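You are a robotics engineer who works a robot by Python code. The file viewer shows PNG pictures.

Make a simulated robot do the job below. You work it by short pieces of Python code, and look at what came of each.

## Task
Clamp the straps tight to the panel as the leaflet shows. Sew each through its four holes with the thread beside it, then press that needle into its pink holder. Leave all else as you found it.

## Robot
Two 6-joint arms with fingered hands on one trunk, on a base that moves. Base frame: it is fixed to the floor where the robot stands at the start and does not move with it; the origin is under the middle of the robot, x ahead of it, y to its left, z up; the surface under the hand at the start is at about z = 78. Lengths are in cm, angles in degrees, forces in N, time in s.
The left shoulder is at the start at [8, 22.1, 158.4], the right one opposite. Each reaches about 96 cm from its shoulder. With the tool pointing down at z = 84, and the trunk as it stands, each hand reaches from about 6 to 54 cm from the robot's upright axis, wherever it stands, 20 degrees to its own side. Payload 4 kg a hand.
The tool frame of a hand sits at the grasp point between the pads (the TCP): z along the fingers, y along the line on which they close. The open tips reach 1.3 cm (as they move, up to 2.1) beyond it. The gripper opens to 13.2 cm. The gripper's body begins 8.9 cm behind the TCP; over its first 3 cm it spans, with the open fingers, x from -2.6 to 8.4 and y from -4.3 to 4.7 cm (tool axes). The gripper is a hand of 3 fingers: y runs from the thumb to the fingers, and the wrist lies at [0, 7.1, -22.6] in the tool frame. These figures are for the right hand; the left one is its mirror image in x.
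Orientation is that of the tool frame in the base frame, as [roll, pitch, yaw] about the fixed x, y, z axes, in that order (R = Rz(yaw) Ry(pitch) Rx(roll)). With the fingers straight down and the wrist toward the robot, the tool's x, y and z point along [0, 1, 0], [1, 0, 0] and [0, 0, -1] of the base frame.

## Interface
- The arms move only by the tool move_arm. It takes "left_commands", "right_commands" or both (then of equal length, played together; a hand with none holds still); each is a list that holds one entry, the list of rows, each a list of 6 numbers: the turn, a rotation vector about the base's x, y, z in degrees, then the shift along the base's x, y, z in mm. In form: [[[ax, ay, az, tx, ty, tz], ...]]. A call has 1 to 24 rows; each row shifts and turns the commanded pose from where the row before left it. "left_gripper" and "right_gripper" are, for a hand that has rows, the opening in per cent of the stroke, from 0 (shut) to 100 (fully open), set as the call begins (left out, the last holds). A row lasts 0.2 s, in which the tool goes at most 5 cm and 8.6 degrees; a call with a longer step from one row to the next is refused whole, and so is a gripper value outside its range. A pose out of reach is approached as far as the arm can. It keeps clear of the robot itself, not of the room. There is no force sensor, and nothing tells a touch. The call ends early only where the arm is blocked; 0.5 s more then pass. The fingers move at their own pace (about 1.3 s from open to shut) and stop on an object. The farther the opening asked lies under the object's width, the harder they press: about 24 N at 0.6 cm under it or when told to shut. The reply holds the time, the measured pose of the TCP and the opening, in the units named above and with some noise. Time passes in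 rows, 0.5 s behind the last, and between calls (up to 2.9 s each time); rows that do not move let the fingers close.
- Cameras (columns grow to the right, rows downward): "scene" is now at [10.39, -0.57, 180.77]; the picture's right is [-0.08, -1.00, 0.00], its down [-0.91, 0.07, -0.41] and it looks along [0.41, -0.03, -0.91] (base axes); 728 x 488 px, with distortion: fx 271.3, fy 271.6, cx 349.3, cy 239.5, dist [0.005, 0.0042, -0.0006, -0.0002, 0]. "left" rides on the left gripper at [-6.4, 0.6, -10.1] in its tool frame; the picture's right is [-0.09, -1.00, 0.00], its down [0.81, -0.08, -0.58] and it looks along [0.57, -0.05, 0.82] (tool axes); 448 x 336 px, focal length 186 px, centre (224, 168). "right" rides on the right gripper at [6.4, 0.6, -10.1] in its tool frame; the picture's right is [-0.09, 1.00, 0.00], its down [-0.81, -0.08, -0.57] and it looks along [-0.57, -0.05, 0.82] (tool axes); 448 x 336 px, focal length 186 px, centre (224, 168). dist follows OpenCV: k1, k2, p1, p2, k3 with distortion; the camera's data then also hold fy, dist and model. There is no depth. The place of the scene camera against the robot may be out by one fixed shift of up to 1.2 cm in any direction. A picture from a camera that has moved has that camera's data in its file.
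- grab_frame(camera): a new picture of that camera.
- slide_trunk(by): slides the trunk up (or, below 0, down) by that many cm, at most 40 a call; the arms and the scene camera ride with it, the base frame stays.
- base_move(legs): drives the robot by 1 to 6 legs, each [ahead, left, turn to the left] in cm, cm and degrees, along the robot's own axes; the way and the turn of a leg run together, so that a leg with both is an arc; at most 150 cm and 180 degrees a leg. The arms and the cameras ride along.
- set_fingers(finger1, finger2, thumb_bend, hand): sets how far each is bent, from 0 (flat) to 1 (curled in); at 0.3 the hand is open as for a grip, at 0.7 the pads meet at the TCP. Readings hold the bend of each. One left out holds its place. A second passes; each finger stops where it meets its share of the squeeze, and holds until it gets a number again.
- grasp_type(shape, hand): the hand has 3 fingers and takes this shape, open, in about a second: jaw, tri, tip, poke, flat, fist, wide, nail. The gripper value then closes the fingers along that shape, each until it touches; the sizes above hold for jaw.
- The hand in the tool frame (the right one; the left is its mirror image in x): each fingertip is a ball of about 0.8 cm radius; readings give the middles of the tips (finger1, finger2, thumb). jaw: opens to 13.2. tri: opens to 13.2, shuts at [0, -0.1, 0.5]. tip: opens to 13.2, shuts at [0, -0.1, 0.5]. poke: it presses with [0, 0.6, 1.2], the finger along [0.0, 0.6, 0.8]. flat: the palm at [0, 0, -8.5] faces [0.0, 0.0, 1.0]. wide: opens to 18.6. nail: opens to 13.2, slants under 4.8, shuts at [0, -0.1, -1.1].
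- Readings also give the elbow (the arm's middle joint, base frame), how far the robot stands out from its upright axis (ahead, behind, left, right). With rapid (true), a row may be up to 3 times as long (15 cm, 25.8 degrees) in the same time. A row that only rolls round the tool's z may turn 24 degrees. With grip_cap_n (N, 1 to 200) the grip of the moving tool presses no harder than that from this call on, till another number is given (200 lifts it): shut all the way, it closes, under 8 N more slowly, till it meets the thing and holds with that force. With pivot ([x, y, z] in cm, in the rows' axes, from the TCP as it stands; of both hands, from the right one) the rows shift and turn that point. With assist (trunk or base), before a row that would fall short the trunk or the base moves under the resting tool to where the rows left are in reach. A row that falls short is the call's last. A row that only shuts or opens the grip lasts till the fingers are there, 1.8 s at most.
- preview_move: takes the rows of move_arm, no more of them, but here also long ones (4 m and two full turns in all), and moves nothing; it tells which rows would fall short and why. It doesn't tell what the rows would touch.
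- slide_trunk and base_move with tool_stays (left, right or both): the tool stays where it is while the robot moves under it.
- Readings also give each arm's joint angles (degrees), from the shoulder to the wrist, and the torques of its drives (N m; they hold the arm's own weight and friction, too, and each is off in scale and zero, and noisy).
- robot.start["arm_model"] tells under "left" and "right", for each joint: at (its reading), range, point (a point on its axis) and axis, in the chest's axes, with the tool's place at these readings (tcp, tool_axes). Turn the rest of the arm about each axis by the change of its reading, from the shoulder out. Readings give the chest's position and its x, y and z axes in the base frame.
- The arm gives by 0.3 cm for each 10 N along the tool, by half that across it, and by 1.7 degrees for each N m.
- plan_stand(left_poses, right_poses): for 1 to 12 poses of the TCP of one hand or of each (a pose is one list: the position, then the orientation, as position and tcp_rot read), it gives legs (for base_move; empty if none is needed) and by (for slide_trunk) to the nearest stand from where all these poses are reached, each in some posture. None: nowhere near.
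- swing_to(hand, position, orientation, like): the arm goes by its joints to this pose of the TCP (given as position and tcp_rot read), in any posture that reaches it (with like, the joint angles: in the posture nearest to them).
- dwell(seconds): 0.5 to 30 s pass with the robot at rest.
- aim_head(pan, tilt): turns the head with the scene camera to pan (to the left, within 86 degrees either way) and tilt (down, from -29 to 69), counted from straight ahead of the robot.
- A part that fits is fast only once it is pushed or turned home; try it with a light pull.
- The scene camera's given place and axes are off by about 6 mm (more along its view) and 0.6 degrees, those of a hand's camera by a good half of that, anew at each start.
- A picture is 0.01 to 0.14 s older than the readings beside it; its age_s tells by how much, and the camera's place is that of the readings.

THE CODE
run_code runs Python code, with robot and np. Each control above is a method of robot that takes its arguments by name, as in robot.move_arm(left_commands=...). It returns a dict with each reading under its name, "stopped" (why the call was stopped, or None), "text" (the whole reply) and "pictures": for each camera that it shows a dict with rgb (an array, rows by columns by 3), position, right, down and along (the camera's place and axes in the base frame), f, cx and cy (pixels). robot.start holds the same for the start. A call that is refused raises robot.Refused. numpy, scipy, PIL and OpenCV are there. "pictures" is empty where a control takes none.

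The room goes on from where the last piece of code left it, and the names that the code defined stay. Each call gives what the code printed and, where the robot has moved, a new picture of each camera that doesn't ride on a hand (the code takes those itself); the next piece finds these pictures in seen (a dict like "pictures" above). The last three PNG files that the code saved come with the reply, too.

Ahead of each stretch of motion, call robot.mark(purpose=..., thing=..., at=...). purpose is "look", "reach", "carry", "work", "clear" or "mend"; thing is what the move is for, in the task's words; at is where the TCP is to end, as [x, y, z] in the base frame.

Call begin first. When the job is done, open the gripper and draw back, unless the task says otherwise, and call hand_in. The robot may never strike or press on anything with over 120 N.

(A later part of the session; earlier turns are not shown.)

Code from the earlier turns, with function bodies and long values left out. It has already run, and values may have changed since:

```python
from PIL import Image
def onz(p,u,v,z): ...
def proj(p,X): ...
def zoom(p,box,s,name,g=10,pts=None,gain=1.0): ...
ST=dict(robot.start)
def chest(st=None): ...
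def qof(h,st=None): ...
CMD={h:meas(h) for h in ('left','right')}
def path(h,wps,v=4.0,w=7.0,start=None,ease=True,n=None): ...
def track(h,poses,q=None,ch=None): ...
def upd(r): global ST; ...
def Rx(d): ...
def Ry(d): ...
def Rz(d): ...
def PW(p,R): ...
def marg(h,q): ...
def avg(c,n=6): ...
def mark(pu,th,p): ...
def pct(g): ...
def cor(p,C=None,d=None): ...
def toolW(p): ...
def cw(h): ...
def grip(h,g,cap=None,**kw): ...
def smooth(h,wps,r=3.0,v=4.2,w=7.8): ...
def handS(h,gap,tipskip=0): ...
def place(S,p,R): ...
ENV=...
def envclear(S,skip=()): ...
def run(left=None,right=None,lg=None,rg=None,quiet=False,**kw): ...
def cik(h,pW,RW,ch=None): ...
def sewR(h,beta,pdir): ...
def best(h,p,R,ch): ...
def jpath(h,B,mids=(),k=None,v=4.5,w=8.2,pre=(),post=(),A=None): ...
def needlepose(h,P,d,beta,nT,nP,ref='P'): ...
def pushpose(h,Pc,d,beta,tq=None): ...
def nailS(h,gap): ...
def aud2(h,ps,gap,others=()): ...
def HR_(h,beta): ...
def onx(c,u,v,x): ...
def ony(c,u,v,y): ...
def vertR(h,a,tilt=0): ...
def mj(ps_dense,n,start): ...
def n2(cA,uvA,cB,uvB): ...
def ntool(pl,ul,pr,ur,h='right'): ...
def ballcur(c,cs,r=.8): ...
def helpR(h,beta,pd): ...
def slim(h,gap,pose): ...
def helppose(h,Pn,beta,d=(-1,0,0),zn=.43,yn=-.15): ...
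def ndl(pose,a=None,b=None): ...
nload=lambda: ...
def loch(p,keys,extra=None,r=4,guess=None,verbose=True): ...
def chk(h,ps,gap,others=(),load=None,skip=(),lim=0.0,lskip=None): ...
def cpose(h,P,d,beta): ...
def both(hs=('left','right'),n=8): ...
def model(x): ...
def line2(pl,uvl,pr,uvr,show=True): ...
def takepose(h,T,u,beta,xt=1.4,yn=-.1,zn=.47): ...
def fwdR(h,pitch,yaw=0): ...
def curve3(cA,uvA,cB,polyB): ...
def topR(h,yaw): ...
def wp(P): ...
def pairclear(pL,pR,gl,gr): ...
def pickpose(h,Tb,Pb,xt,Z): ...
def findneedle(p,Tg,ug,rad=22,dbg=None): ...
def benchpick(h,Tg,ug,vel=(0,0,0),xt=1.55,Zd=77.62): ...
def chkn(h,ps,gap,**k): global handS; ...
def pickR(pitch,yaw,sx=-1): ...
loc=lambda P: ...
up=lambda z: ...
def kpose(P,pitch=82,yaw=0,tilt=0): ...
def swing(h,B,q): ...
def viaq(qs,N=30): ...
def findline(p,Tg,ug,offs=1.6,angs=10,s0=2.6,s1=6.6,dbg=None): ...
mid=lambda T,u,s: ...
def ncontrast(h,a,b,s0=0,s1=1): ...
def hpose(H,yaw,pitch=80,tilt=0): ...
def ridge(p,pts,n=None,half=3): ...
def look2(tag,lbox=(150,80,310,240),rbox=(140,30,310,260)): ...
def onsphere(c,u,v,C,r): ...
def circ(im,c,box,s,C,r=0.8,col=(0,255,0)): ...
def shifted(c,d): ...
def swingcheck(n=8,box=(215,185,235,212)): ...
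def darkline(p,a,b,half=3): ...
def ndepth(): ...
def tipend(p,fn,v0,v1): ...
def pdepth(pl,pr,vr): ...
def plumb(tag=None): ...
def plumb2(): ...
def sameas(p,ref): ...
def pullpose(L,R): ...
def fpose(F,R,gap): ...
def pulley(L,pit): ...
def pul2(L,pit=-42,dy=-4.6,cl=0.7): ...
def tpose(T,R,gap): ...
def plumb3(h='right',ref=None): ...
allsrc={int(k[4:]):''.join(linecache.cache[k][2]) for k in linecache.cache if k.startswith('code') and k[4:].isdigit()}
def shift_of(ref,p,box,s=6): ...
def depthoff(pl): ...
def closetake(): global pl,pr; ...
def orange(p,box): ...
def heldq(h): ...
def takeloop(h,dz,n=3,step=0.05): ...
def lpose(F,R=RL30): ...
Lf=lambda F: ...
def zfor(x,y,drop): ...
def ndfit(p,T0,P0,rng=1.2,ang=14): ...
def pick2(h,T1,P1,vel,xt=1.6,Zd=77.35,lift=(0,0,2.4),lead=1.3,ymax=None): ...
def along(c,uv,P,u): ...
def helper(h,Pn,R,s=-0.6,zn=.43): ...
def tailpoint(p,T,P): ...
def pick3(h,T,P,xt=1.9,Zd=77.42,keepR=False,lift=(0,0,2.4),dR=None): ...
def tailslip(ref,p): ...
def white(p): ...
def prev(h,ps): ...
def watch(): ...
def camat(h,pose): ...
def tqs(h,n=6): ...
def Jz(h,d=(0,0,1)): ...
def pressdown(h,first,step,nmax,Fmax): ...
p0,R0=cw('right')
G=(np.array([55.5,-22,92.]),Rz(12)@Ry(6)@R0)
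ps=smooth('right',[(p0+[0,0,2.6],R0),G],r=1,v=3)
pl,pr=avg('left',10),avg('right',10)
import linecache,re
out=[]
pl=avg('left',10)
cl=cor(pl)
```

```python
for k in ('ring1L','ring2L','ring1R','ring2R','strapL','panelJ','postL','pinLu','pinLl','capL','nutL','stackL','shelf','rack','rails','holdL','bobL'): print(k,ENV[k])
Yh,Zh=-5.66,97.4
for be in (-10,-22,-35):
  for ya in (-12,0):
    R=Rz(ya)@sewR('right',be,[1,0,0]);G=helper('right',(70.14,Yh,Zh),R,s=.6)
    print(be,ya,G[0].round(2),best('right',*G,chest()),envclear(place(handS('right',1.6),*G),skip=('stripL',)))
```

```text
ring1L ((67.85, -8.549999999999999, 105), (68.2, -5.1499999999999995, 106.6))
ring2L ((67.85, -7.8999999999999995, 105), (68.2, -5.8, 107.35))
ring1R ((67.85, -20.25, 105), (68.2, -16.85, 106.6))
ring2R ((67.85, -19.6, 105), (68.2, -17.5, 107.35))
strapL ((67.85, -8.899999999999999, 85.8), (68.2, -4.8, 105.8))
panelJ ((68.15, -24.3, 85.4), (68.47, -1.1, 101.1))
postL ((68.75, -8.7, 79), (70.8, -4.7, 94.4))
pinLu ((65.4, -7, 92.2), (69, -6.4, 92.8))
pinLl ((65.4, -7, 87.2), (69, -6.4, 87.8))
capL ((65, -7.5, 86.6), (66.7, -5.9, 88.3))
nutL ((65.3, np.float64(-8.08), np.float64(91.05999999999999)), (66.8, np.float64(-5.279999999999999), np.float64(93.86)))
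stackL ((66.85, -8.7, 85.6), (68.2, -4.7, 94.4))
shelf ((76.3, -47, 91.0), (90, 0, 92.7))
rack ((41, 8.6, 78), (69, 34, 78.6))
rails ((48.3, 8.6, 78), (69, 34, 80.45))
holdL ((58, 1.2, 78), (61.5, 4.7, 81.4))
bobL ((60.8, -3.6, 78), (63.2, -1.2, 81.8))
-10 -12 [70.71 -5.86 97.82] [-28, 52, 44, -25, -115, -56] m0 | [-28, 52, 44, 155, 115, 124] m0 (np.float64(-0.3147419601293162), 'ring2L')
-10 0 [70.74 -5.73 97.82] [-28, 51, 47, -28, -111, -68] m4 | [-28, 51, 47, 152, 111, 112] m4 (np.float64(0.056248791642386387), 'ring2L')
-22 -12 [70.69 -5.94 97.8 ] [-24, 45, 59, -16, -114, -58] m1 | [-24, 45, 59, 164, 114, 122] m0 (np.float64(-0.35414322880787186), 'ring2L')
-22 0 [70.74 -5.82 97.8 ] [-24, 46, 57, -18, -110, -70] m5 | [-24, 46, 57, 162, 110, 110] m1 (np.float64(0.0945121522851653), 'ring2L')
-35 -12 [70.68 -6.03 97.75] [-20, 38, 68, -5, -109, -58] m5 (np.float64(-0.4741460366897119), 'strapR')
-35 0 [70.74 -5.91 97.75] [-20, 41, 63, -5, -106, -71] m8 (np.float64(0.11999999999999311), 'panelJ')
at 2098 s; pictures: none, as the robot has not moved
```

```python
for pd,s_ in (([1,0,0],.6),([-1,0,0],-.6)):
  for be in (22,35,50,65,80):
    for ya in (0,-10):
      R=Rz(ya)@sewR('left',be,pd);G=helper('left',(70.14,Yh,Zh),R,s=-s_)
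      e=envclear(place(handS('left',1.6),*G),skip=('stripL',));print(pd[0],be,ya,G[0].round(2),best('left',*G,chest()),'%.2f'%e[0],e[1])
nTs,nPs=np.array([1.91,-.25,-.36]),np.array([-5.31,-.25,-.36])
print('right front carrier')
for be in (-15,-25,-35,-50,-72):
  for d in ([1,0,0],[1,.1,0],[1,-.1,0],[1,0,-.1]):
    G=needlepose('right',(70.95,Yh,Zh),d,be,nTs,nPs);e=envclear(place(nailS('right',0),*G));print(be,d,best('right',*G,chest()),'%.2f'%e[0],e[1])
```

```text
1 22 0 [70.74 -5.5  97.8 ] [-14, 38, 70, -19, -112, -84] m3 | [-14, 38, 70, 161, 112, 96] m3 0.10 panelJ
1 22 -10 [70.76 -5.61 97.8 ] [-14, 39, 69, -19, -108, -93] m7 | [-14, 39, 69, 161, 108, 87] m3 -0.28 panelJ
1 35 0 [70.74 -5.41 97.75] [-8, 36, 72, -5, -109, -84] m6 0.12 panelJ
1 35 -10 [70.77 -5.52 97.75] [-9, 38, 68, -5, -106, -94] m8 -0.13 panelJ
1 50 0 [70.74 -5.33 97.68] [-3, 34, 71, 10, -104, -85] m10 0.13 panelJ
1 50 -10 [70.79 -5.44 97.68] [-3, 39, 63, 10, -103, -96] m12 0.04 panelJ
1 65 0 [70.74 -5.27 97.58] [2, 34, 65, 25, -99, -89] m16 | [2, 34, 65, -155, 99, 91] m9 0.13 panelJ
1 65 -10 [70.8  -5.38 97.58] [1, 40, 54, 25, -99, -99] m16 | [1, 40, 54, -155, 99, 81] m8 0.15 panelJ
1 80 0 [70.74 -5.24 97.47] [5, 35, 55, 40, -93, -95] m21 | [5, 35, 55, -140, 93, 85] m21 -0.04 postL
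1 80 -10 [70.8  -5.35 97.47] [4, 45, 37, 38, -93, -107] m21 | [4, 45, 37, -142, 93, 73] m21 -0.07 postL
-1 22 0 [70.74 -5.5  97.8 ] [-1, 34, 69, 63, -96, 101] m19 | [-1, 34, 69, -117, 96, -79] m19 0.07 panelJ
-1 22 -10 [70.76 -5.61 97.8 ] [-1, 39, 60, 63, -103, 94] m12 | [-1, 39, 60, -117, 103, -86] m12 0.54 panelJ
-1 35 0 [70.74 -5.41 97.75] [3, 34, 63, 76, -95, 95] m19 | [3, 34, 63, -104, 95, -85] m19 0.07 panelJ
-1 35 -10 [70.77 -5.52 97.75] [2, 41, 50, 75, -103, 88] m12 | [2, 41, 50, -105, 103, -92] m12 0.50 panelJ
-1 50 0 [70.74 -5.33 97.68] [6, 35, 51, 90, -97, 86] m18 | [6, 35, 51, -90, 97, -94] m18 0.07 panelJ
-1 50 -10 [70.79 -5.44 97.68] [5, 47, 29, 86, -106, 76] m9 | [5, 47, 29, -94, 106, -104] m9 0.45 panelJ
-1 65 0 [70.74 -5.27 97.58] [8, 43, 27, 102, -103, 72] m12 | [8, 43, 27, -78, 103, -108] m12 0.07 panelJ
-1 65 -10 [70.8  -5.38 97.58] unreach 0.39 panelJ
-1 80 0 [70.74 -5.24 97.47] unreach -0.04 postL
-1 80 -10 [70.8  -5.35 97.47] unreach 0.00 postL
right front carrier
-15 [1, 0, 0] [-29, 40, 67, -25, -117, -69] m-2 | [-29, 40, 67, 155, 117, 111] m-2 -0.54 ring2L
-15 [1, 0.1, 0] [-29, 39, 68, -26, -115, -76] m0 | [-29, 39, 68, 154, 115, 104] m0 -0.68 ring2L
-15 [1, -0.1, 0] lim -4 -0.38 ring2L
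-15 [1, 0, -0.1] lim -4 -1.33 ring2L
-25 [1, 0, 0] [-26, 36, 73, -15, -115, -69] m0 | [-26, 36, 73, 165, 115, 111] m0 -0.49 ring2L
-25 [1, 0.1, 0] [-25, 36, 73, -16, -113, -75] m1 | [-25, 36, 73, 164, 113, 105] m0 -0.62 ring2L
-25 [1, -0.1, 0] [-26, 36, 73, -14, -117, -63] m-1 | [-26, 36, 73, 166, 117, 117] m-1 -0.29 ring2L
-25 [1, 0, -0.1] [-25, 40, 67, -13, -118, -70] m-2 -1.20 ring2L
-35 [1, 0, 0] [-22, 33, 77, -5, -112, -69] m3 -0.14 strapL
-35 [1, 0.1, 0] [-21, 34, 75, -6, -111, -75] m4 -0.34 ring1L
-35 [1, -0.1, 0] [-23, 32, 78, -5, -113, -62] m2 -0.20 strapL
-35 [1, 0, -0.1] [-21, 37, 71, -3, -115, -69] m0 -1.03 ring1L
-50 [1, 0, 0] [-17, 29, 79, 10, -105, -70] m10 -0.95 strapR
-50 [1, 0.1, 0] [-16, 31, 76, 10, -105, -76] m10 -2.05 ring1R
-50 [1, -0.1, 0] [-18, 27, 82, 9, -105, -63] m10 -0.10 strapL
-50 [1, 0, -0.1] [-16, 32, 75, 12, -109, -69] m6 -1.72 ring1R
-72 [1, 0, 0] [-10, 25, 76, 31, -93, -75] m21 | [-10, 25, 76, -149, 93, 105] m15 -1.09 strapR
-72 [1, 0.1, 0] [-9, 28, 71, 32, -95, -82] m19 | [-9, 28, 71, -148, 95, 98] m15 -2.54 strapR
-72 [1, -0.1, 0] [-11, 22, 80, 30, -91, -69] m23 | [-11, 22, 80, -150, 91, 111] m14 0.06 strapL
-72 [1, 0, -0.1] [-10, 27, 73, 33, -97, -73] m17 | [-10, 27, 73, -147, 97, 107] m16 -1.78 strapR
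at 2098 s; pictures: none, as the robot has not moved
```

```python
GL=(np.array([61.0,-11.4,82.5]),topR('left',168))
print(best('left',*GL,chest()),envclear(place(nailS('left',1.8),np.array([61.0,-11.4,77.5]),GL[1]),skip=('table',)),qof('left').round(0))
for k in (0,1):
  try:
    pL=jpath('left',GL,mids=[(.5,np.array([54,-8,92.]))],k=k)
    chk('left',pL,4);Q,_=track('left',pL);print(Q[::4].round(0),prev('left',pL))
  except Exception as e: print(k,repr(e)[:100])
```

```text
[-31, 27, 61, -39, -101, -75] m14 | [-31, 27, 61, 141, 101, 105] m14 (np.float64(1.3477216464819577), 'capL') [-12.  -8. 106.  56. -77.  47.]
left 22 rows env (np.float64(1.37), 'nutL', array([ 61. , -11.4,  82.5])) other 9.0 load (9, '') margin 4 err 0.00
[[ -12.   -8.  107.   54.  -79.   45.]
 [ -13.   -9.  114.   37.  -91.   25.]
 [ -14.   -6.  116.   20. -104.   -1.]
 [ -17.    0.  111.    1. -110.  -30.]
 [ -23.   10.   97.  -18. -110.  -56.]
 [ -31.   25.   67.  -36. -102.  -74.]] ['every row is in reach']
left 27 rows env (np.float64(1.37), 'nutL', array([ 61. , -11.4,  82.5])) other 9.0 load (9, '') margin 0 err 79.51
[[ -12.  -10.  106.   58.  -74.   47.]
 [ -14.  -19.  109.   78.  -45.   48.]
 [ -24.  -24.  109.  117.  -14.   32.]
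 [ -66.  -29.   90.  164.  -63.  -59.]
 [-107.  -66.   83.  164.  -91.   -3.]
 [-107.  -66.   79.  164.  -86.   10.]
 [ -32.    1.  103.  135.  101. -172.]] ['left hand would fall short: row 10, 11, 12, 13, 14, 15, 16, 17, 18, 19, 20, 21, 22, 23, 24 (row 10: joint 4 at its end (1 is at the shoulder); short by 0.1 cm and 7.0 degrees; another posture of the arm reaches the last pose; with assist the robot looks for a place from which the rows are in reach)']
at 2104 s; pictures: scene
```

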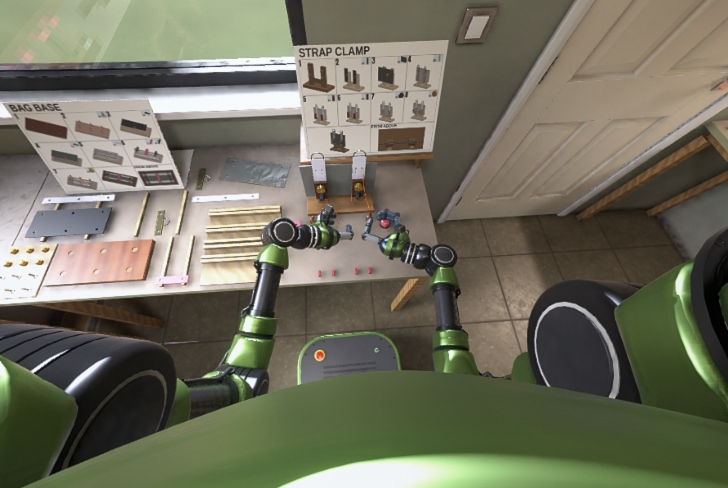

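```python
pL=jpath('left',GL,mids=[(.5,np.array([54,-8,91.]))],k=0)
GRw=(np.array([55,-31,96.]),fwdR('right',70,30))
pR=smooth('right',[GRw],v=2.5)
pc=pairclear(pL,pR,1.8,1.6);print(pc)
assert chkn('left',pL,1.8) and chkn('right',pR,1.6) and min(pc)>1.5
mark('reach','left thread, to draw the left needle off the jig base',[61,-11.4,77.4])
upd(robot.grasp_type(shape='nail',hand='left'))
run(left=pL,right=pR,lg=pct(1.8),grip_cap_n=15)
pl,pr=avg('left',8),avg('right',8)
Image.fromarray(np.hstack([zoom(pl,(0,0,448,336),2,None,20),zoom(pr,(0,0,448,336),2,None,20)])).save('b.png')
```

```text
[5.0, 8.3, 11.7, 15.2, 16.4, 16.6, 16.9, 17.2, 17.6, 18.0, 17.9, 17.7, 17.4, 16.9, 16.3, 15.9, 15.5, 15.2, 15.1, 13.0, 10.6, 9.4]
left 22 rows env (np.float64(1.37), 'nutL', array([ 61. , -11.4,  82.5])) other 9.0 load (9, '') margin 5 err 0.00
right 5 rows env (9, '') other 9.0 load (9, '') margin 16 err 0.00
t 2110.1
left W [ 61.19 -11.61  82.54] err [ 0.19 -0.21  0.04] rot err [ 0.15 -0.15 -0.1 ] gap 1.77 q [ -31.8   26.9   62.5  -38.4 -101.6  -74.9]
right W [ 54.91 -31.29  96.  ] err [-0.09 -0.29 -0.  ] rot err [ 0.04 -0.38 -0.47] gap 1.59 q [ 27.3 -13.5 109.6  75.8 -98.9  16.7]
at 2110 s; pictures: scene, b.png
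```

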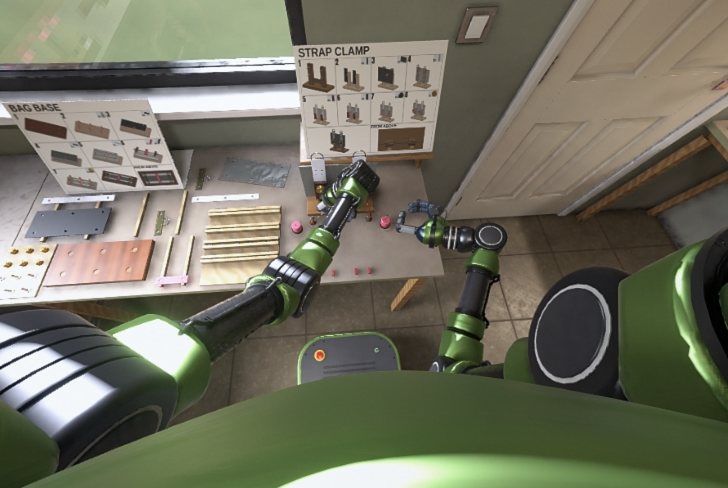

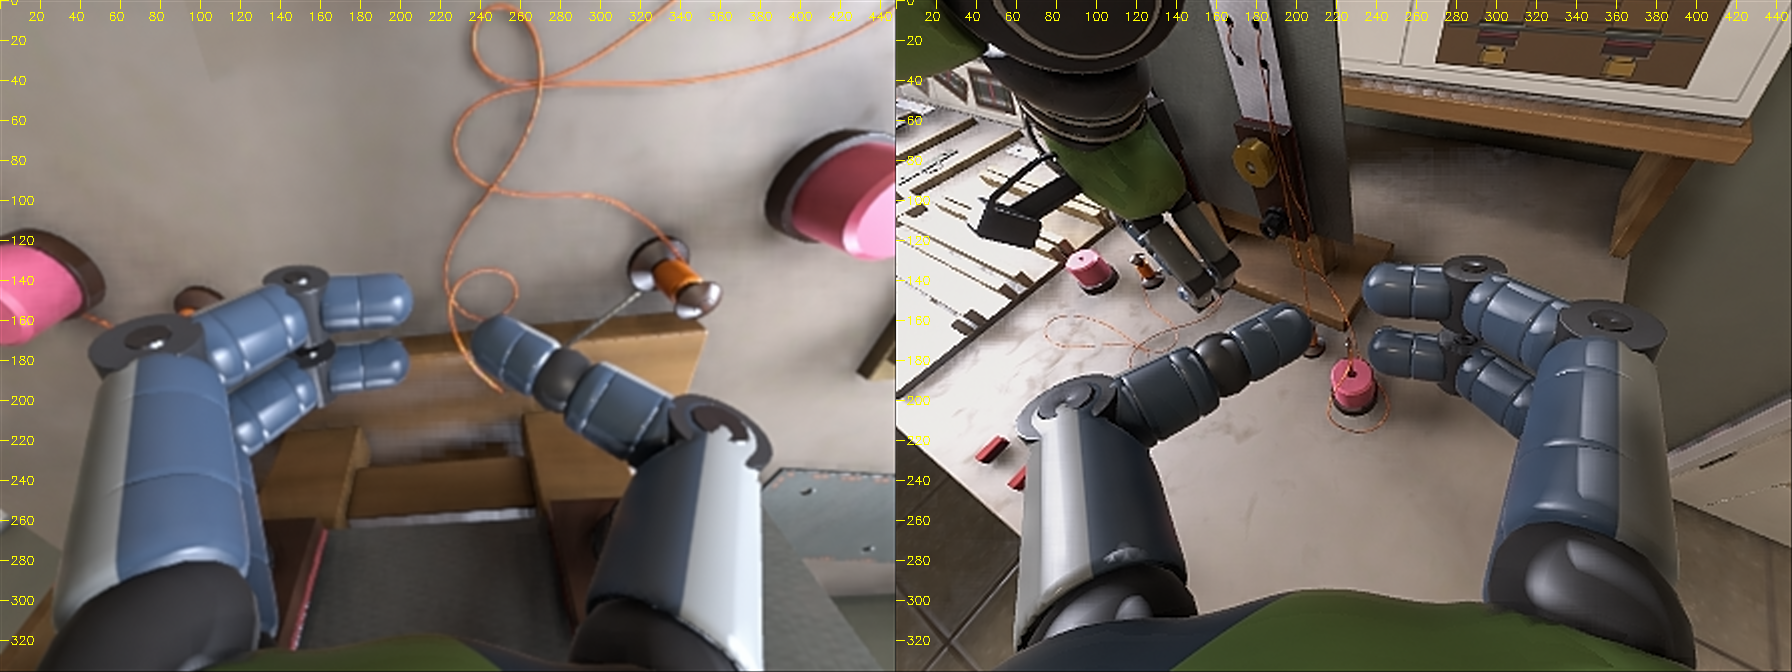

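```python
pl=avg('left',12);cl=cor(pl)
Image.fromarray(np.hstack([zoom(pl,(200,80,350,210),6.5,None,10,gain=1.2),zoom(pl,(210,0,310,110),7.69,None,10,gain=1.2)[:845]])).save('a.png')
for uv,z_ in [((250,195),79.9),((322,146),79.9),((230,168),79.8),((225,145),79),((224,135),78.1),((227,122),78.1),((235,107),78.1),((247,93),78.1),((243,135),78.1),((258,147),78.1),((245,160),78.1)]:
    print(uv,onz(cl,*uv,z_).round(2))
```

```text
(250, 195) [67.16 -9.51 79.9 ]
(322, 146) [62.57 -3.72 79.9 ]
(230, 168) [ 63.9  -11.08  79.8 ]
(225, 145) [ 62.08 -11.3   79.  ]
(224, 135) [ 61.59 -11.33  78.1 ]
(227, 122) [ 60.47 -10.95  78.1 ]
(235, 107) [ 59.32 -10.2   78.1 ]
(247, 93) [58.38 -9.22 78.1 ]
(243, 135) [61.78 -9.71 78.1 ]
(258, 147) [63.11 -8.44 78.1 ]
(245, 160) [64.35 -9.66 78.1 ]
at 2114 s; pictures: a.png
```

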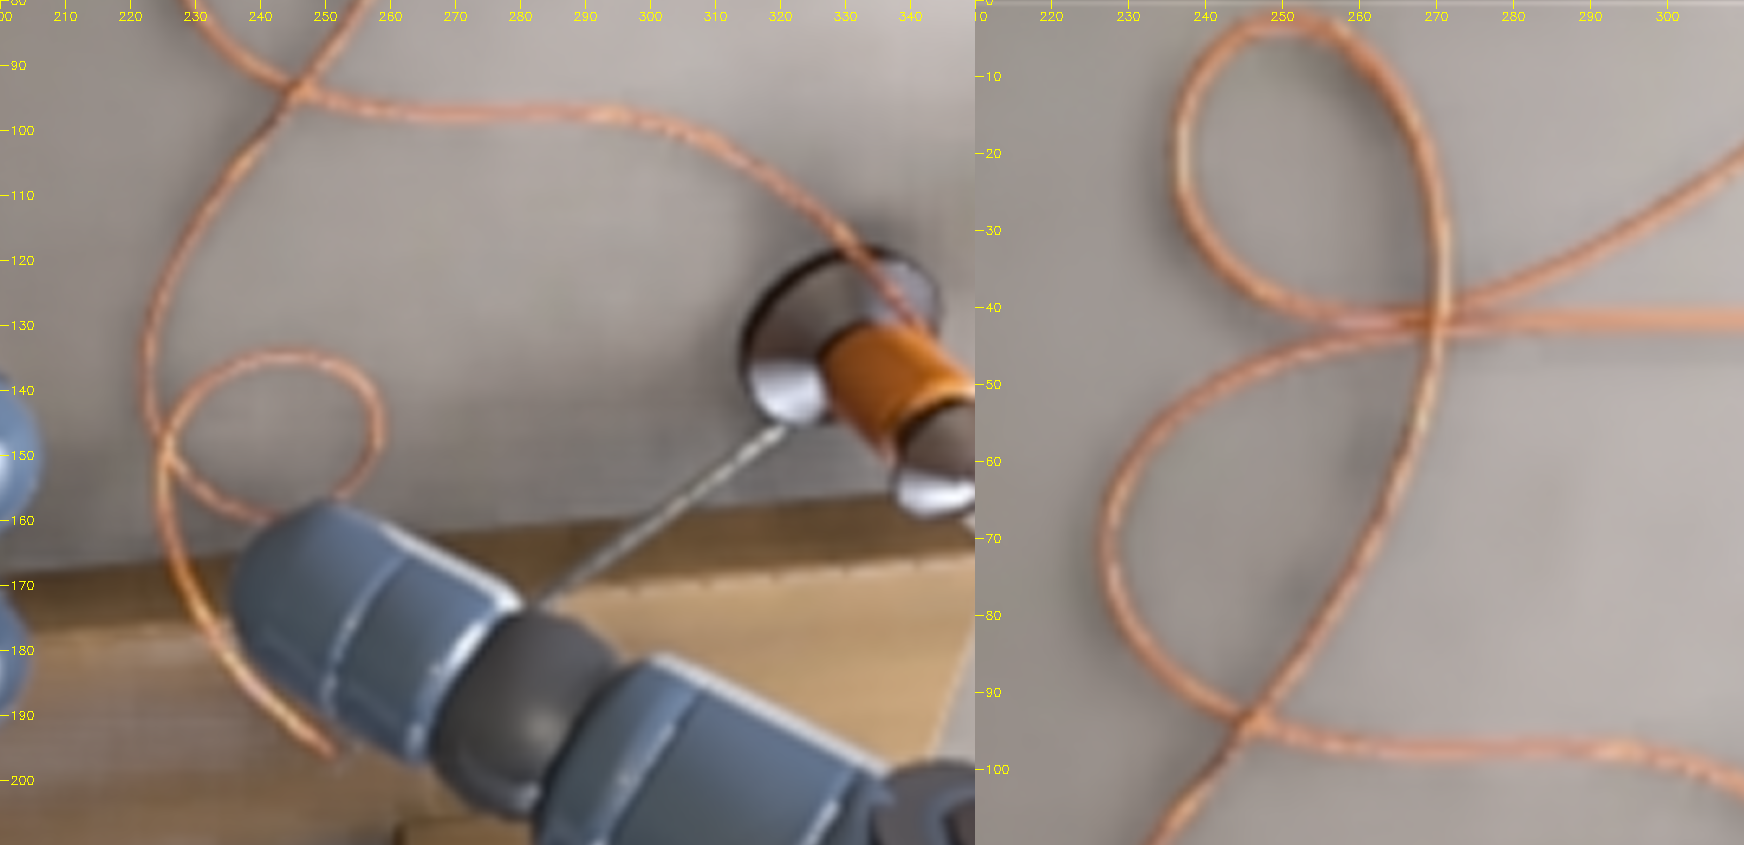

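```python
t,R=toolW(pl);CMD['left']=PW(np.r_[t[:2],cw('left')[0][2]],cw('left')[1])
Rp=topR('left',158);C=np.array([60.45,-11.0,0]);Gp=C-Rp@[0,-.12,0];Gp[2]=77.42
ps=smooth('left',[((Gp[0],Gp[1],78.6),Rp)],v=1.5)+[PW(np.r_[Gp[:2],78.1],Rp),PW(Gp,Rp)]
assert chkn('left',ps,1.8,skip=('table',))
run(left=ps,quiet=True);p0=avg('left',2)
grip('left',0,cap=5)
for i in range(3):
    if ST['left_finger_gap']<0.06: break
    run(left=[CMD['left']]*2,quiet=True)
p1=avg('left',2)
mark('carry','left needle by its thread onto the free bench',[48,-10,84])
run(left=path('left',[PW(Gp+[-.6,-.5,3],Rp)],v=1.0));p2=avg('left',6);print(ST['left_fingertips'])
Image.fromarray(np.hstack([zoom(q,(170,80,300,240),4.4,None,10,gain=1.3) for q in (p0,p1,p2)])).save('b.png')
```

```text
left 6 rows env (np.float64(1.29), 'nutL', array([ 61.1, -11.6,  82.2])) other 9.0 load (9, '') margin 16 err 0.01
t 2118.8 gap 0.25 [[-1.19, 0.8, -1.1], [1.23, 0.82, -1.06], [0.03, -1.0, -1.31]] [0.74, 0.74, 0.57]
t 2121.5
left W [ 59.59 -11.62  80.28] err [-0.22 -0.01 -0.14] rot err [ 0.09 -0.16 -0.24] gap 0.0 q [-33.1  22.7  65.5 -39.5 -94.9 -81.1]
[[-1.25, 0.39, -1.02], [1.21, 0.4, -0.97], [-0.04, -0.66, -1.1]]
at 2122 s; pictures: scene, b.png
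```

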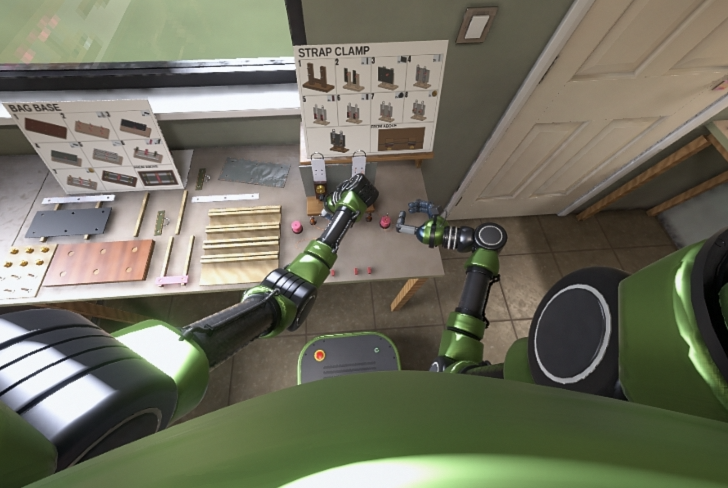

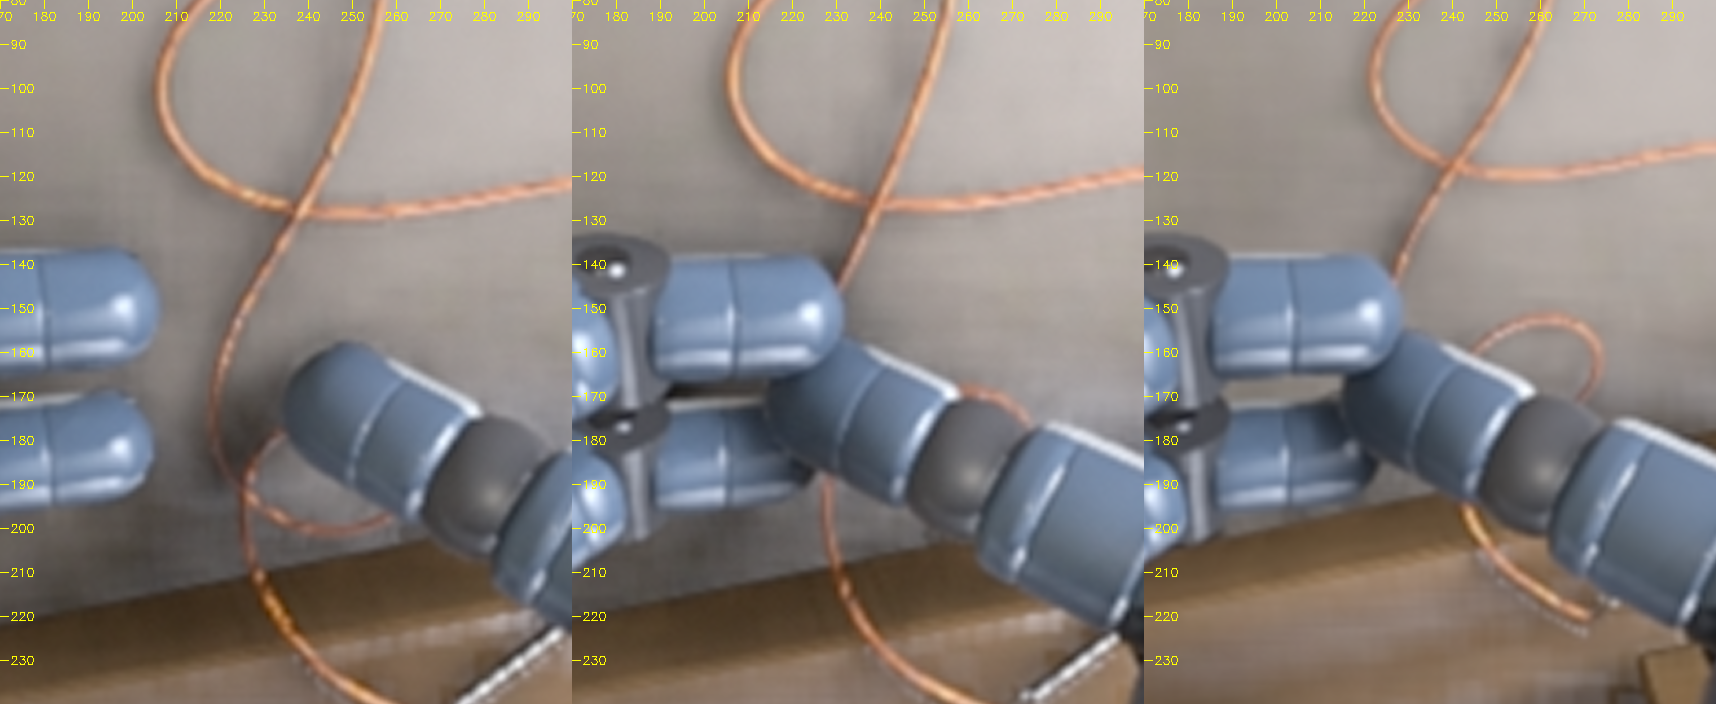

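```python
def leanR(R,pitch,roll):
    return R@Ry(pitch)@Rx(roll)
Rt=leanR(topR('left',150),6,9);tip=np.array([0,-3.85,.42])
print('z',Rt[:,2].round(2),'tips z rel',[(Rt@(np.array(f)-tip))[2].round(2) for f in ((1.2,3.8,.5),(-1.2,3.8,.5))])
tp=lambda x,y,z_,R=None:(np.array([x,y,z_])-(Rt if R is None else R)@tip,Rt if R is None else R)
for P in ((63.05,-9.8,78.7),(56,-17,78.7),(47,-13,78.7)):
    G=tp(*P);print(G[0].round(1),best('left',*G,chest()),envclear(place(handS('left',6),*G),skip=('table',)))
def tract(pts,L1=6.3):
    T=np.array([67.16,-9.5]);P=np.array([62.57,-3.72]);F=np.vstack([np.linspace(a,b,60) for a,b in zip(pts[:-1],pts[1:])])
    for f in F:
        d=np.linalg.norm(f-T)
        if d>L1:
            T=f+(T-f)/d*L1;P=T+(P-T)/np.linalg.norm(P-T)*7.25
    return T.round(1),P.round(1),np.degrees(np.arctan2(*(T-P)[::-1])).round(0)
for pts in ([(63,-9.8),(57,-17),(47,-13)],[(63,-9.8),(58,-18),(47,-11)],[(63,-9.8),(58,-19),(46,-9)],[(63,-9.8),(58,-15),(46,-13)]): print(pts,tract(np.array(pts,float)))
```

```text
z [ 0.17  0.08 -0.98] tips z rel [np.float64(-1.14), np.float64(-1.39)]
[ 61.1 -13.2  78.5] [-37, 23, 59, -50, -86, -75] m29 | [-37, 23, 59, 130, 86, 105] m29 (np.float64(0.6673776515474122), 'jigbase')
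[ 54.1 -20.4  78.5] [-48, 22, 60, -48, -94, -68] m20 | [-48, 22, 60, 132, 94, 112] m20 (np.float64(4.342450362094988), 'holdR')
[ 45.1 -16.4  78.5] [-54, 7, 82, -48, -102, -69] m12 | [-54, 7, 82, 132, 102, 111] m12 (np.float64(14.178815402428263), 'holdR')
[(63, -9.8), (57, -17), (47, -13)] (array([ 53.2, -14. ]), array([ 59.5, -10.3]), np.float64(-149.0))
[(63, -9.8), (58, -18), (47, -11)] (array([ 52.9, -13.2]), array([ 59.6, -10.3]), np.float64(-157.0))
[(63, -9.8), (58, -19), (46, -9)] (array([ 51.5, -12.1]), array([ 58.6, -10.8]), np.float64(-169.0))
[(63, -9.8), (58, -15), (46, -13)] (array([ 52.3, -13.3]), array([58.7, -9.8]), np.float64(-151.0))
at 2122 s; pictures: none, as the robot has not moved
```

```python
Rt=leanR(topR('left',155),6,-10)
print('z',Rt[:,2].round(2),'tips z rel',[(Rt@(np.array(f)-tip))[2].round(2) for f in ((1.2,3.8,.5),(-1.2,3.8,.5))])
DP=[(63,-9.8),(58,-16.5),(53,-17.5),(48.5,-14),(47.5,-5.5)]
print(tract(np.array(DP,float)))
for P in DP:
    G=tp(*P,78.7);print(G[0].round(1),best('left',*G,chest()),envclear(place(handS('left',6),*G),skip=('table',)))
G=tp(63.0,-9.8,80.3)
ps=smooth('left',[((60,-12.5,81),Rt),G],r=1,v=1.5);assert chk('left',ps,6)
mark('reach','left thread coil, to tow the left needle off the jig base',G[0])
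run(left=ps,lg=pct(6));print(ST['left_fingertips'])
pl=avg('left',8);cl=cor(pl);t,R=toolW(pl);tb=t+R@np.array(ST['left_fingertips'][2]);print(tb)
Image.fromarray(zoom(pl,(160,60,380,260),4.4,None,10,gain=1.3,pts=None)).save('b.png');print(proj(cl,np.array([tb,[tb[0],tb[1],78.1]])))
```

```text
z [ 0.02 -0.2  -0.98] tips z rel [np.float64(1.37), np.float64(1.12)]
(array([ 50.5, -11. ]), array([ 57.8, -11.4]), np.float64(177.0))
[ 61.3 -13.1  79.8] [-29, 22, 67, -31, -85, -84] m29 | [-29, 22, 67, 149, 85, 96] m14 (np.float64(0.4323204753499309), 'jigbase')
[ 56.3 -19.8  79.8] [-38, 20, 69, -31, -90, -76] m24 | [-38, 20, 69, 149, 90, 104] m14 (np.float64(2.5006595338518616), 'holdR')
[ 51.3 -20.8  79.8] [-43, 15, 77, -31, -95, -73] m20 | [-43, 15, 77, 149, 95, 107] m14 (np.float64(6.60967468589143), 'holdR')
[ 46.8 -17.3  79.8] [-43, 6, 89, -31, -98, -74] m17 | [-43, 6, 89, 149, 98, 106] m14 (np.float64(11.994540266878442), 'holdR')
[45.8 -8.8 79.8] [-35, -4, 99, -31, -94, -82] m20 | [-35, -4, 99, 149, 94, 98] m14 (np.float64(9.535459810635182), 'holdL')
left 4 rows env (np.float64(0.59), 'capL', array([ 61.3, -13.1,  81.4])) other 9.0 load (9, '') margin 22 err 0.01
t 2122.9
left W [ 61.15 -13.16  81.45] err [-0.18 -0.04  0.07] rot err [ 0.18 -0.05 -0.02] gap 6.0 q [-29.4  20.4  72.  -30.4 -88.7 -85.2]
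[[-1.21, 3.91, -0.25], [1.28, 3.89, -0.25], [-0.02, -3.9, -0.36]]
[62.8  -9.62 81.14]
[[279.24 166.82]
 [277.44 141.93]]
at 2123 s; pictures: scene, b.png
```

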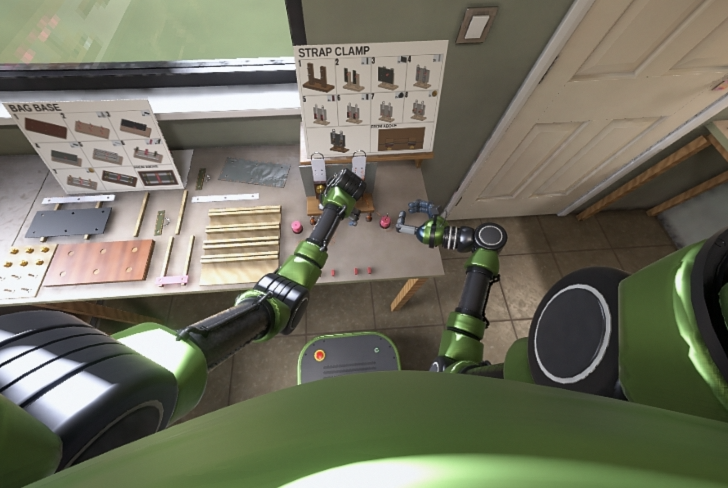

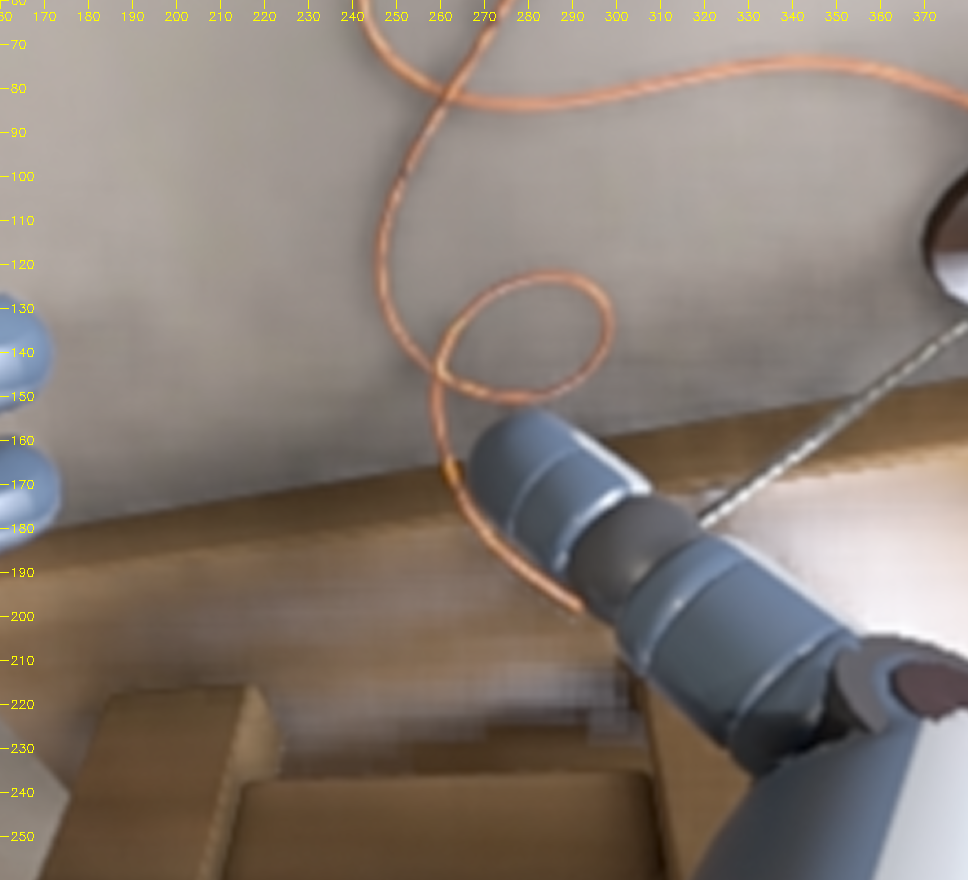

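```python
tip=np.array([0,-3.9,-.36]);dv=np.array([.2,0,0])
C0=np.array([62.55,-9.6])+dv[:2]*.5
ps=smooth('left',[tp(*C0,79.6),tp(*C0,78.68)],r=.2,v=.9)
ps2=smooth('left',[tp(*C0,78.68)],v=9)
run(left=ps,quiet=True);print(ST['left_fingertips'],toolW(avg('left',3))[0]-cw('left')[0]);p1=avg('left',3)
mark('carry','left needle by its thread onto the free bench',tp(47.5,-5.5,78.7)[0])
ps=smooth('left',[tp(60.5,-12.3,78.68),tp(58,-16.3,78.68)],r=1.5,v=1.0);assert chk('left',ps,6,skip=('table',))
run(left=ps);print(ST['left_fingertips']);p2=avg('left',4)
Image.fromarray(np.hstack([zoom(q,(180,60,420,280),3.4,None,20,gain=1.3) for q in (p1,p2)])).save('b.png')
```

```text
[[-1.21, 3.91, -0.25], [1.28, 3.89, -0.25], [-0.02, -3.85, -0.36]] [-0.06  0.08  0.23]
left 10 rows env (np.float64(0.78), 'jigbase', array([ 60.8, -13.3,  79. ])) other 9.0 load (9, '') margin 26 err 0.01
t 2129.9
left W [ 56.39 -19.77  79.37] err [0.07 0.06 0.37] rot err [ 0.74 -0.44  0.06] gap 6.0 q [-39.   20.2  68.6 -31.3 -90.6 -75.2]
[[-1.21, 3.91, -0.25], [1.28, 3.89, -0.25], [-0.02, -3.85, -0.36]]
at 2130 s; pictures: scene, b.png
```

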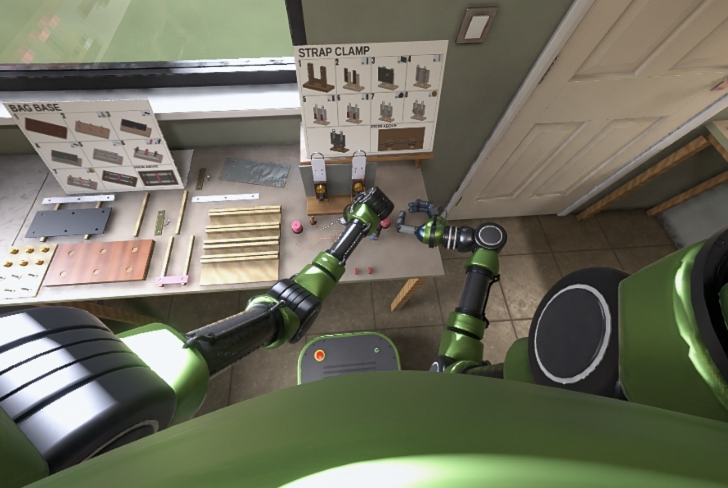

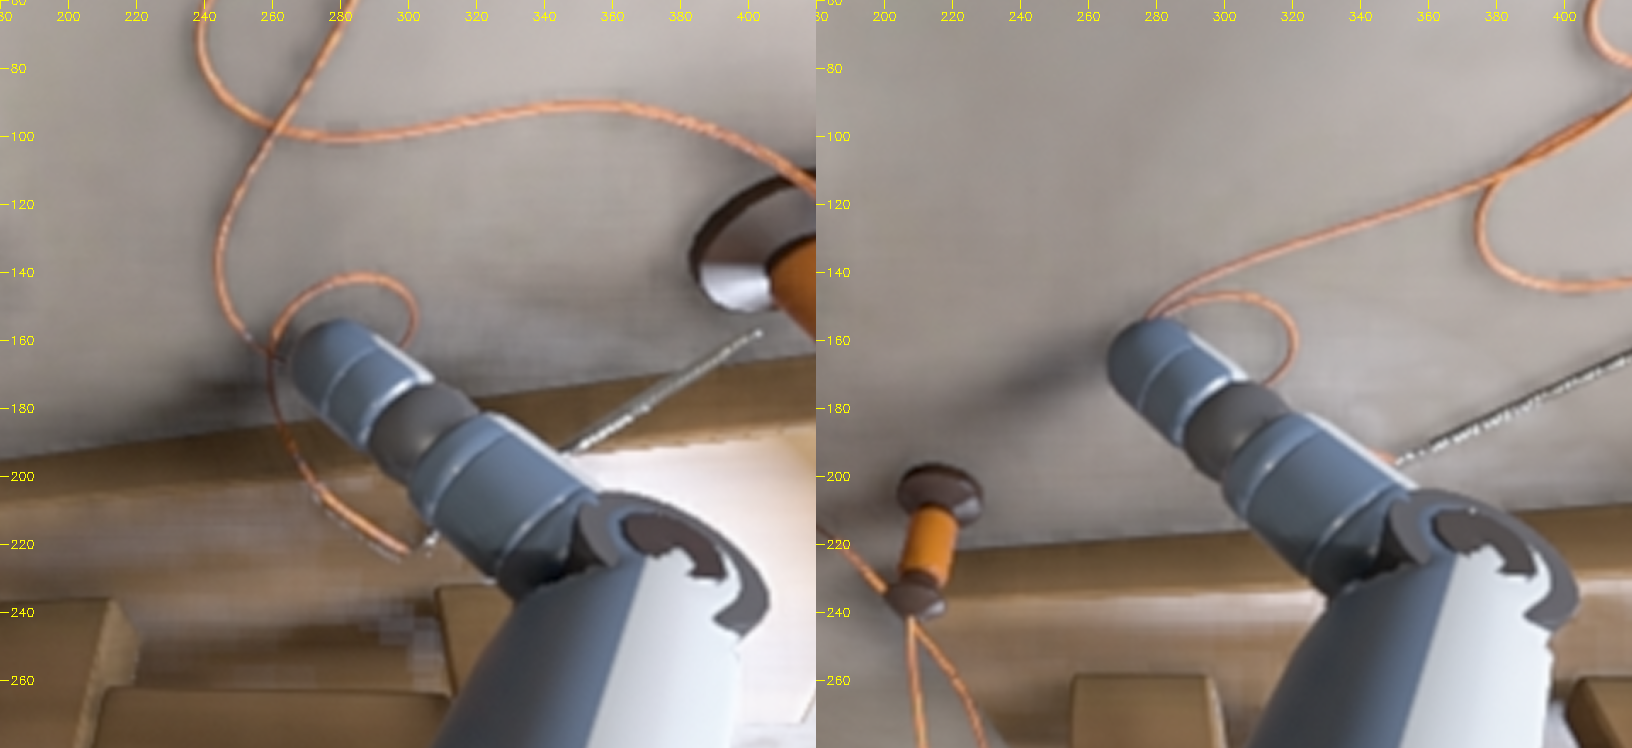

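```python
pl=avg('left',6);cl=cor(pl)
Image.fromarray(zoom(pl,(200,0,448,260),3.6,None,20,gain=1.2)).save('b.png')
for uv in [(350,196),(420,163),(447,150),(320,160),(280,152)]: print(uv,onz(cl,*uv,78.1).round(2))
```

```text
(350, 196) [ 62.62 -11.94  78.1 ]
(420, 163) [60.24 -8.35 78.1 ]
(447, 150) [59.52 -7.31 78.1 ]
(320, 160) [ 58.75 -13.76  78.1 ]
(280, 152) [ 57.51 -16.12  78.1 ]
at 2133 s; pictures: b.png
```

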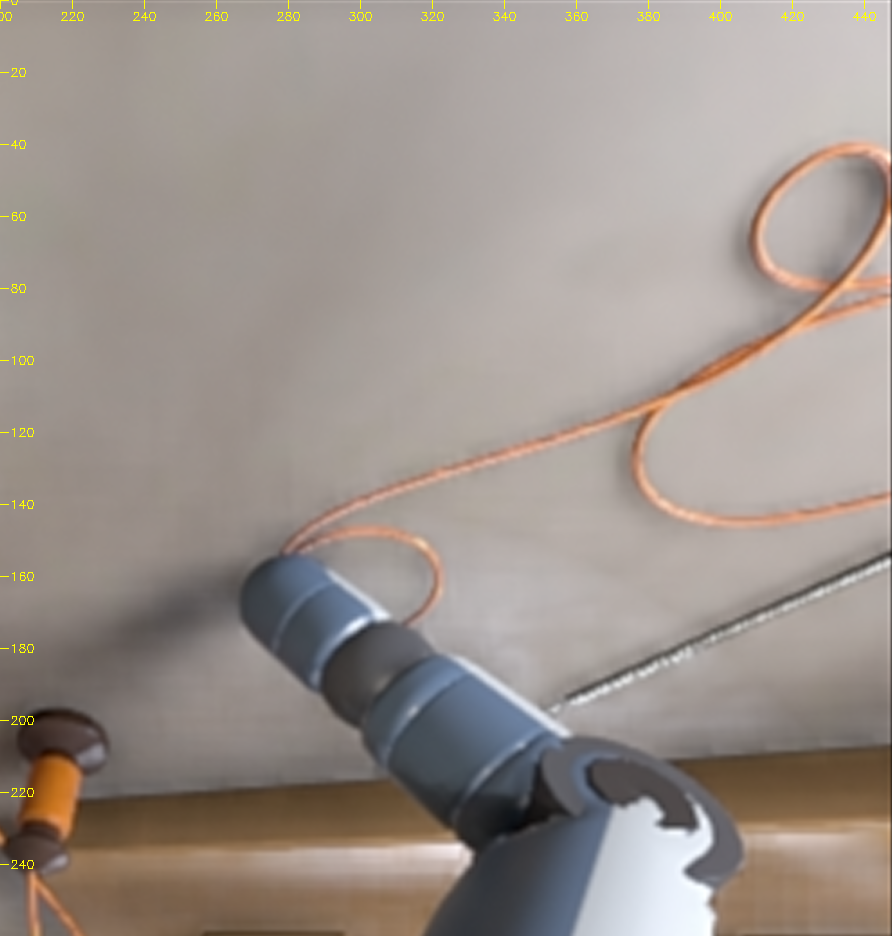

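```python
def tract(pts,L1=6.4,k=.8):
    T=np.array([62.6,-11.9]);P=T+np.array([-.55,.835])*7.25*k;F=np.vstack([np.linspace(a,b,60) for a,b in zip(pts[:-1],pts[1:])])
    for f in F:
        d=np.linalg.norm(f-T)
        if d>L1:
            T=f+(T-f)/d*L1;P=T+(P-T)/np.linalg.norm(P-T)*7.25*k
    return T.round(1),(T+(P-T)/k).round(1),np.degrees(np.arctan2(*(T-P)[::-1])).round(0)
for pts in ([(58,-16.3),(55,-24),(50,-25),(46.5,-20),(46.5,-12)],[(58,-16.3),(57,-25),(52,-27),(47,-22),(46.5,-13)],[(58,-16.3),(55,-21),(49,-21),(46,-16),(46,-9)],[(58,-16.3),(53,-21),(47,-19),(46,-10)]): print(pts,tract(np.array(pts,float)))
Rt2=leanR(topR('left',160),6,-17)
for P in ((55,-24),(50,-25),(46.5,-20),(46.5,-12)):
    G=tp(*P,78.8,Rt2);print(G[0].round(1),best('left',*G,chest())[:40],envclear(place(handS('left',6),*G),skip=('table',)))
for y in (165,180,-170): print(y,best('left',np.array([53,-18,77.4]),topR('left',y),chest()))
```

```text
[(58, -16.3), (55, -24), (50, -25), (46.5, -20), (46.5, -12)] (array([ 49.3, -17.7]), array([ 56.5, -18.3]), np.float64(176.0))
[(58, -16.3), (57, -25), (52, -27), (47, -22), (46.5, -13)] (array([ 49.3, -18.7]), array([ 56.5, -19.8]), np.float64(172.0))
[(58, -16.3), (55, -21), (49, -21), (46, -16), (46, -9)] (array([ 48.8, -14.8]), array([ 56. , -15.9]), np.float64(171.0))
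[(58, -16.3), (53, -21), (47, -19), (46, -10)] (array([ 49.6, -15.3]), array([ 56.8, -15. ]), np.float64(-178.0))
[ 53.6 -27.6  79.6] [-44, 25, 62, -24, -91, -65] m24 | [-44, (np.float64(2.8722033657846113), 'holdR')
[ 48.6 -28.6  79.6] [-49, 20, 70, -23, -95, -62] m19 | [-49, (np.float64(7.1476197382597615), 'holdR')
[ 45.1 -23.6  79.6] [-48, 10, 84, -24, -98, -64] m16 | [-48, (np.float64(12.233078018939342), 'holdR')
[ 45.1 -15.6  79.6] [-40, 1, 94, -24, -97, -73] m18 | [-40,  (np.float64(13.54189295149141), 'bobL')
165 [-42, 24, 59, -36, -100, -64] m14 | [-42, 24, 59, 144, 100, 116] m14
180 [-41, 27, 54, -31, -106, -52] m8 | [-41, 27, 54, 149, 106, 128] m8
-170 [-40, 29, 50, -27, -110, -43] m5 | [-40, 29, 50, 153, 110, 137] m5
at 2133 s; pictures: none, as the robot has not moved
```

```python
Zt=78.8
ps=smooth('left',[tp(54.8,-21.5,Zt,Rt2),tp(49.5,-22,Zt,Rt2),tp(46.2,-17.5,Zt,Rt2),tp(46.2,-10.5,Zt,Rt2)],r=2,v=1.3)
pc=pairclear(ps,[CMD['right']],6,1.6);print(min(pc))
assert chk('left',ps,6,skip=('table',)) and min(pc)>1,pc
print(prev('left',ps))
run(left=ps)
pl=avg('left',6);Image.fromarray(zoom(pl,(0,0,448,336),2.6,None,20,gain=1.2)).save('b.png')
```

```text
1.4
left 19 rows env (np.float64(2.36), 'holdR', array([ 55.7, -20.9,  79.1])) other 9.0 load (9, '') margin 17 err 0.01
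['left hand would fall short: row 8 (row 8: the arm would meet the other arm; short by 1.3 cm and 0.0 degrees; another posture of the arm reaches the last pose; with assist the robot looks for a place from which the rows are in reach)']
ENDED EARLY None ['left hand out of reach, approached as far as the arm can: row 8 (row 8: the arm would meet the other arm; short by 1.3 cm and 0.0 degrees)', "left joints allow a turn about the tool's z of: [100.0, -250.0]"]
left W [ 50.78 -25.42  79.73] err [ 0.   -0.01  0.01] rot err [ 0.  0. -0.] gap 6.0 q [-45.   17.6  73.6 -23.8 -95.1 -66.2]
Traceback (most recent call last):
  File "code745", line 6, in <module>
    run(left=ps)
    ~~~^^^^^^^^^
  File "code75", line 23, in run
    print('ENDED EARLY',r['stopped'],odd);sync(D.keys());show(D.keys());raise RuntimeError('ended early')
                                                                        ^^^^^^^^^^^^^^^^^^^^^^^^^^^^^^^^^
RuntimeError: ended early
at 2138 s; pictures: scene
```

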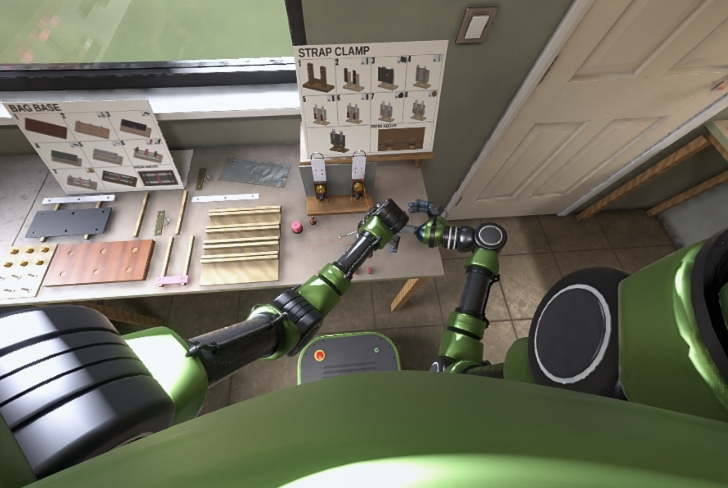

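```python
def okprev(h,ps):
    r=prev(h,ps);print(r[0][:160] if r and 'every row' not in r[0] else 'prev ok');return bool(r) and 'every row' in r[0]
pR=smooth('right',[(np.array([56,-37,97.]),fwdR('right',70,30))],v=3)
run(right=pR,quiet=True)
ps=smooth('left',[tp(49.5,-22,Zt,Rt2),tp(46.2,-17.5,Zt,Rt2),tp(46.2,-10.5,Zt,Rt2)],r=2,v=1.3)
assert chk('left',ps,6,skip=('table',)) and okprev('left',ps)
run(left=ps)
pl=avg('left',6);Image.fromarray(zoom(pl,(0,0,448,336),2.6,None,20,gain=1.2)).save('b.png')
```

```text
left 13 rows env (np.float64(6.66), 'holdR', array([ 50.5, -25.4,  79.7])) other 9.0 load (9, '') margin 17 err 0.01
prev ok
t 2146.0
left W [ 44.77 -14.1   79.88] err [-0.04 -0.02  0.28] rot err [ 0.06 -0.01  0.02] gap 5.97 q [-38.7  -1.2  97.4 -23.9 -97.3 -73.8]
at 2146 s; pictures: scene, b.png
```

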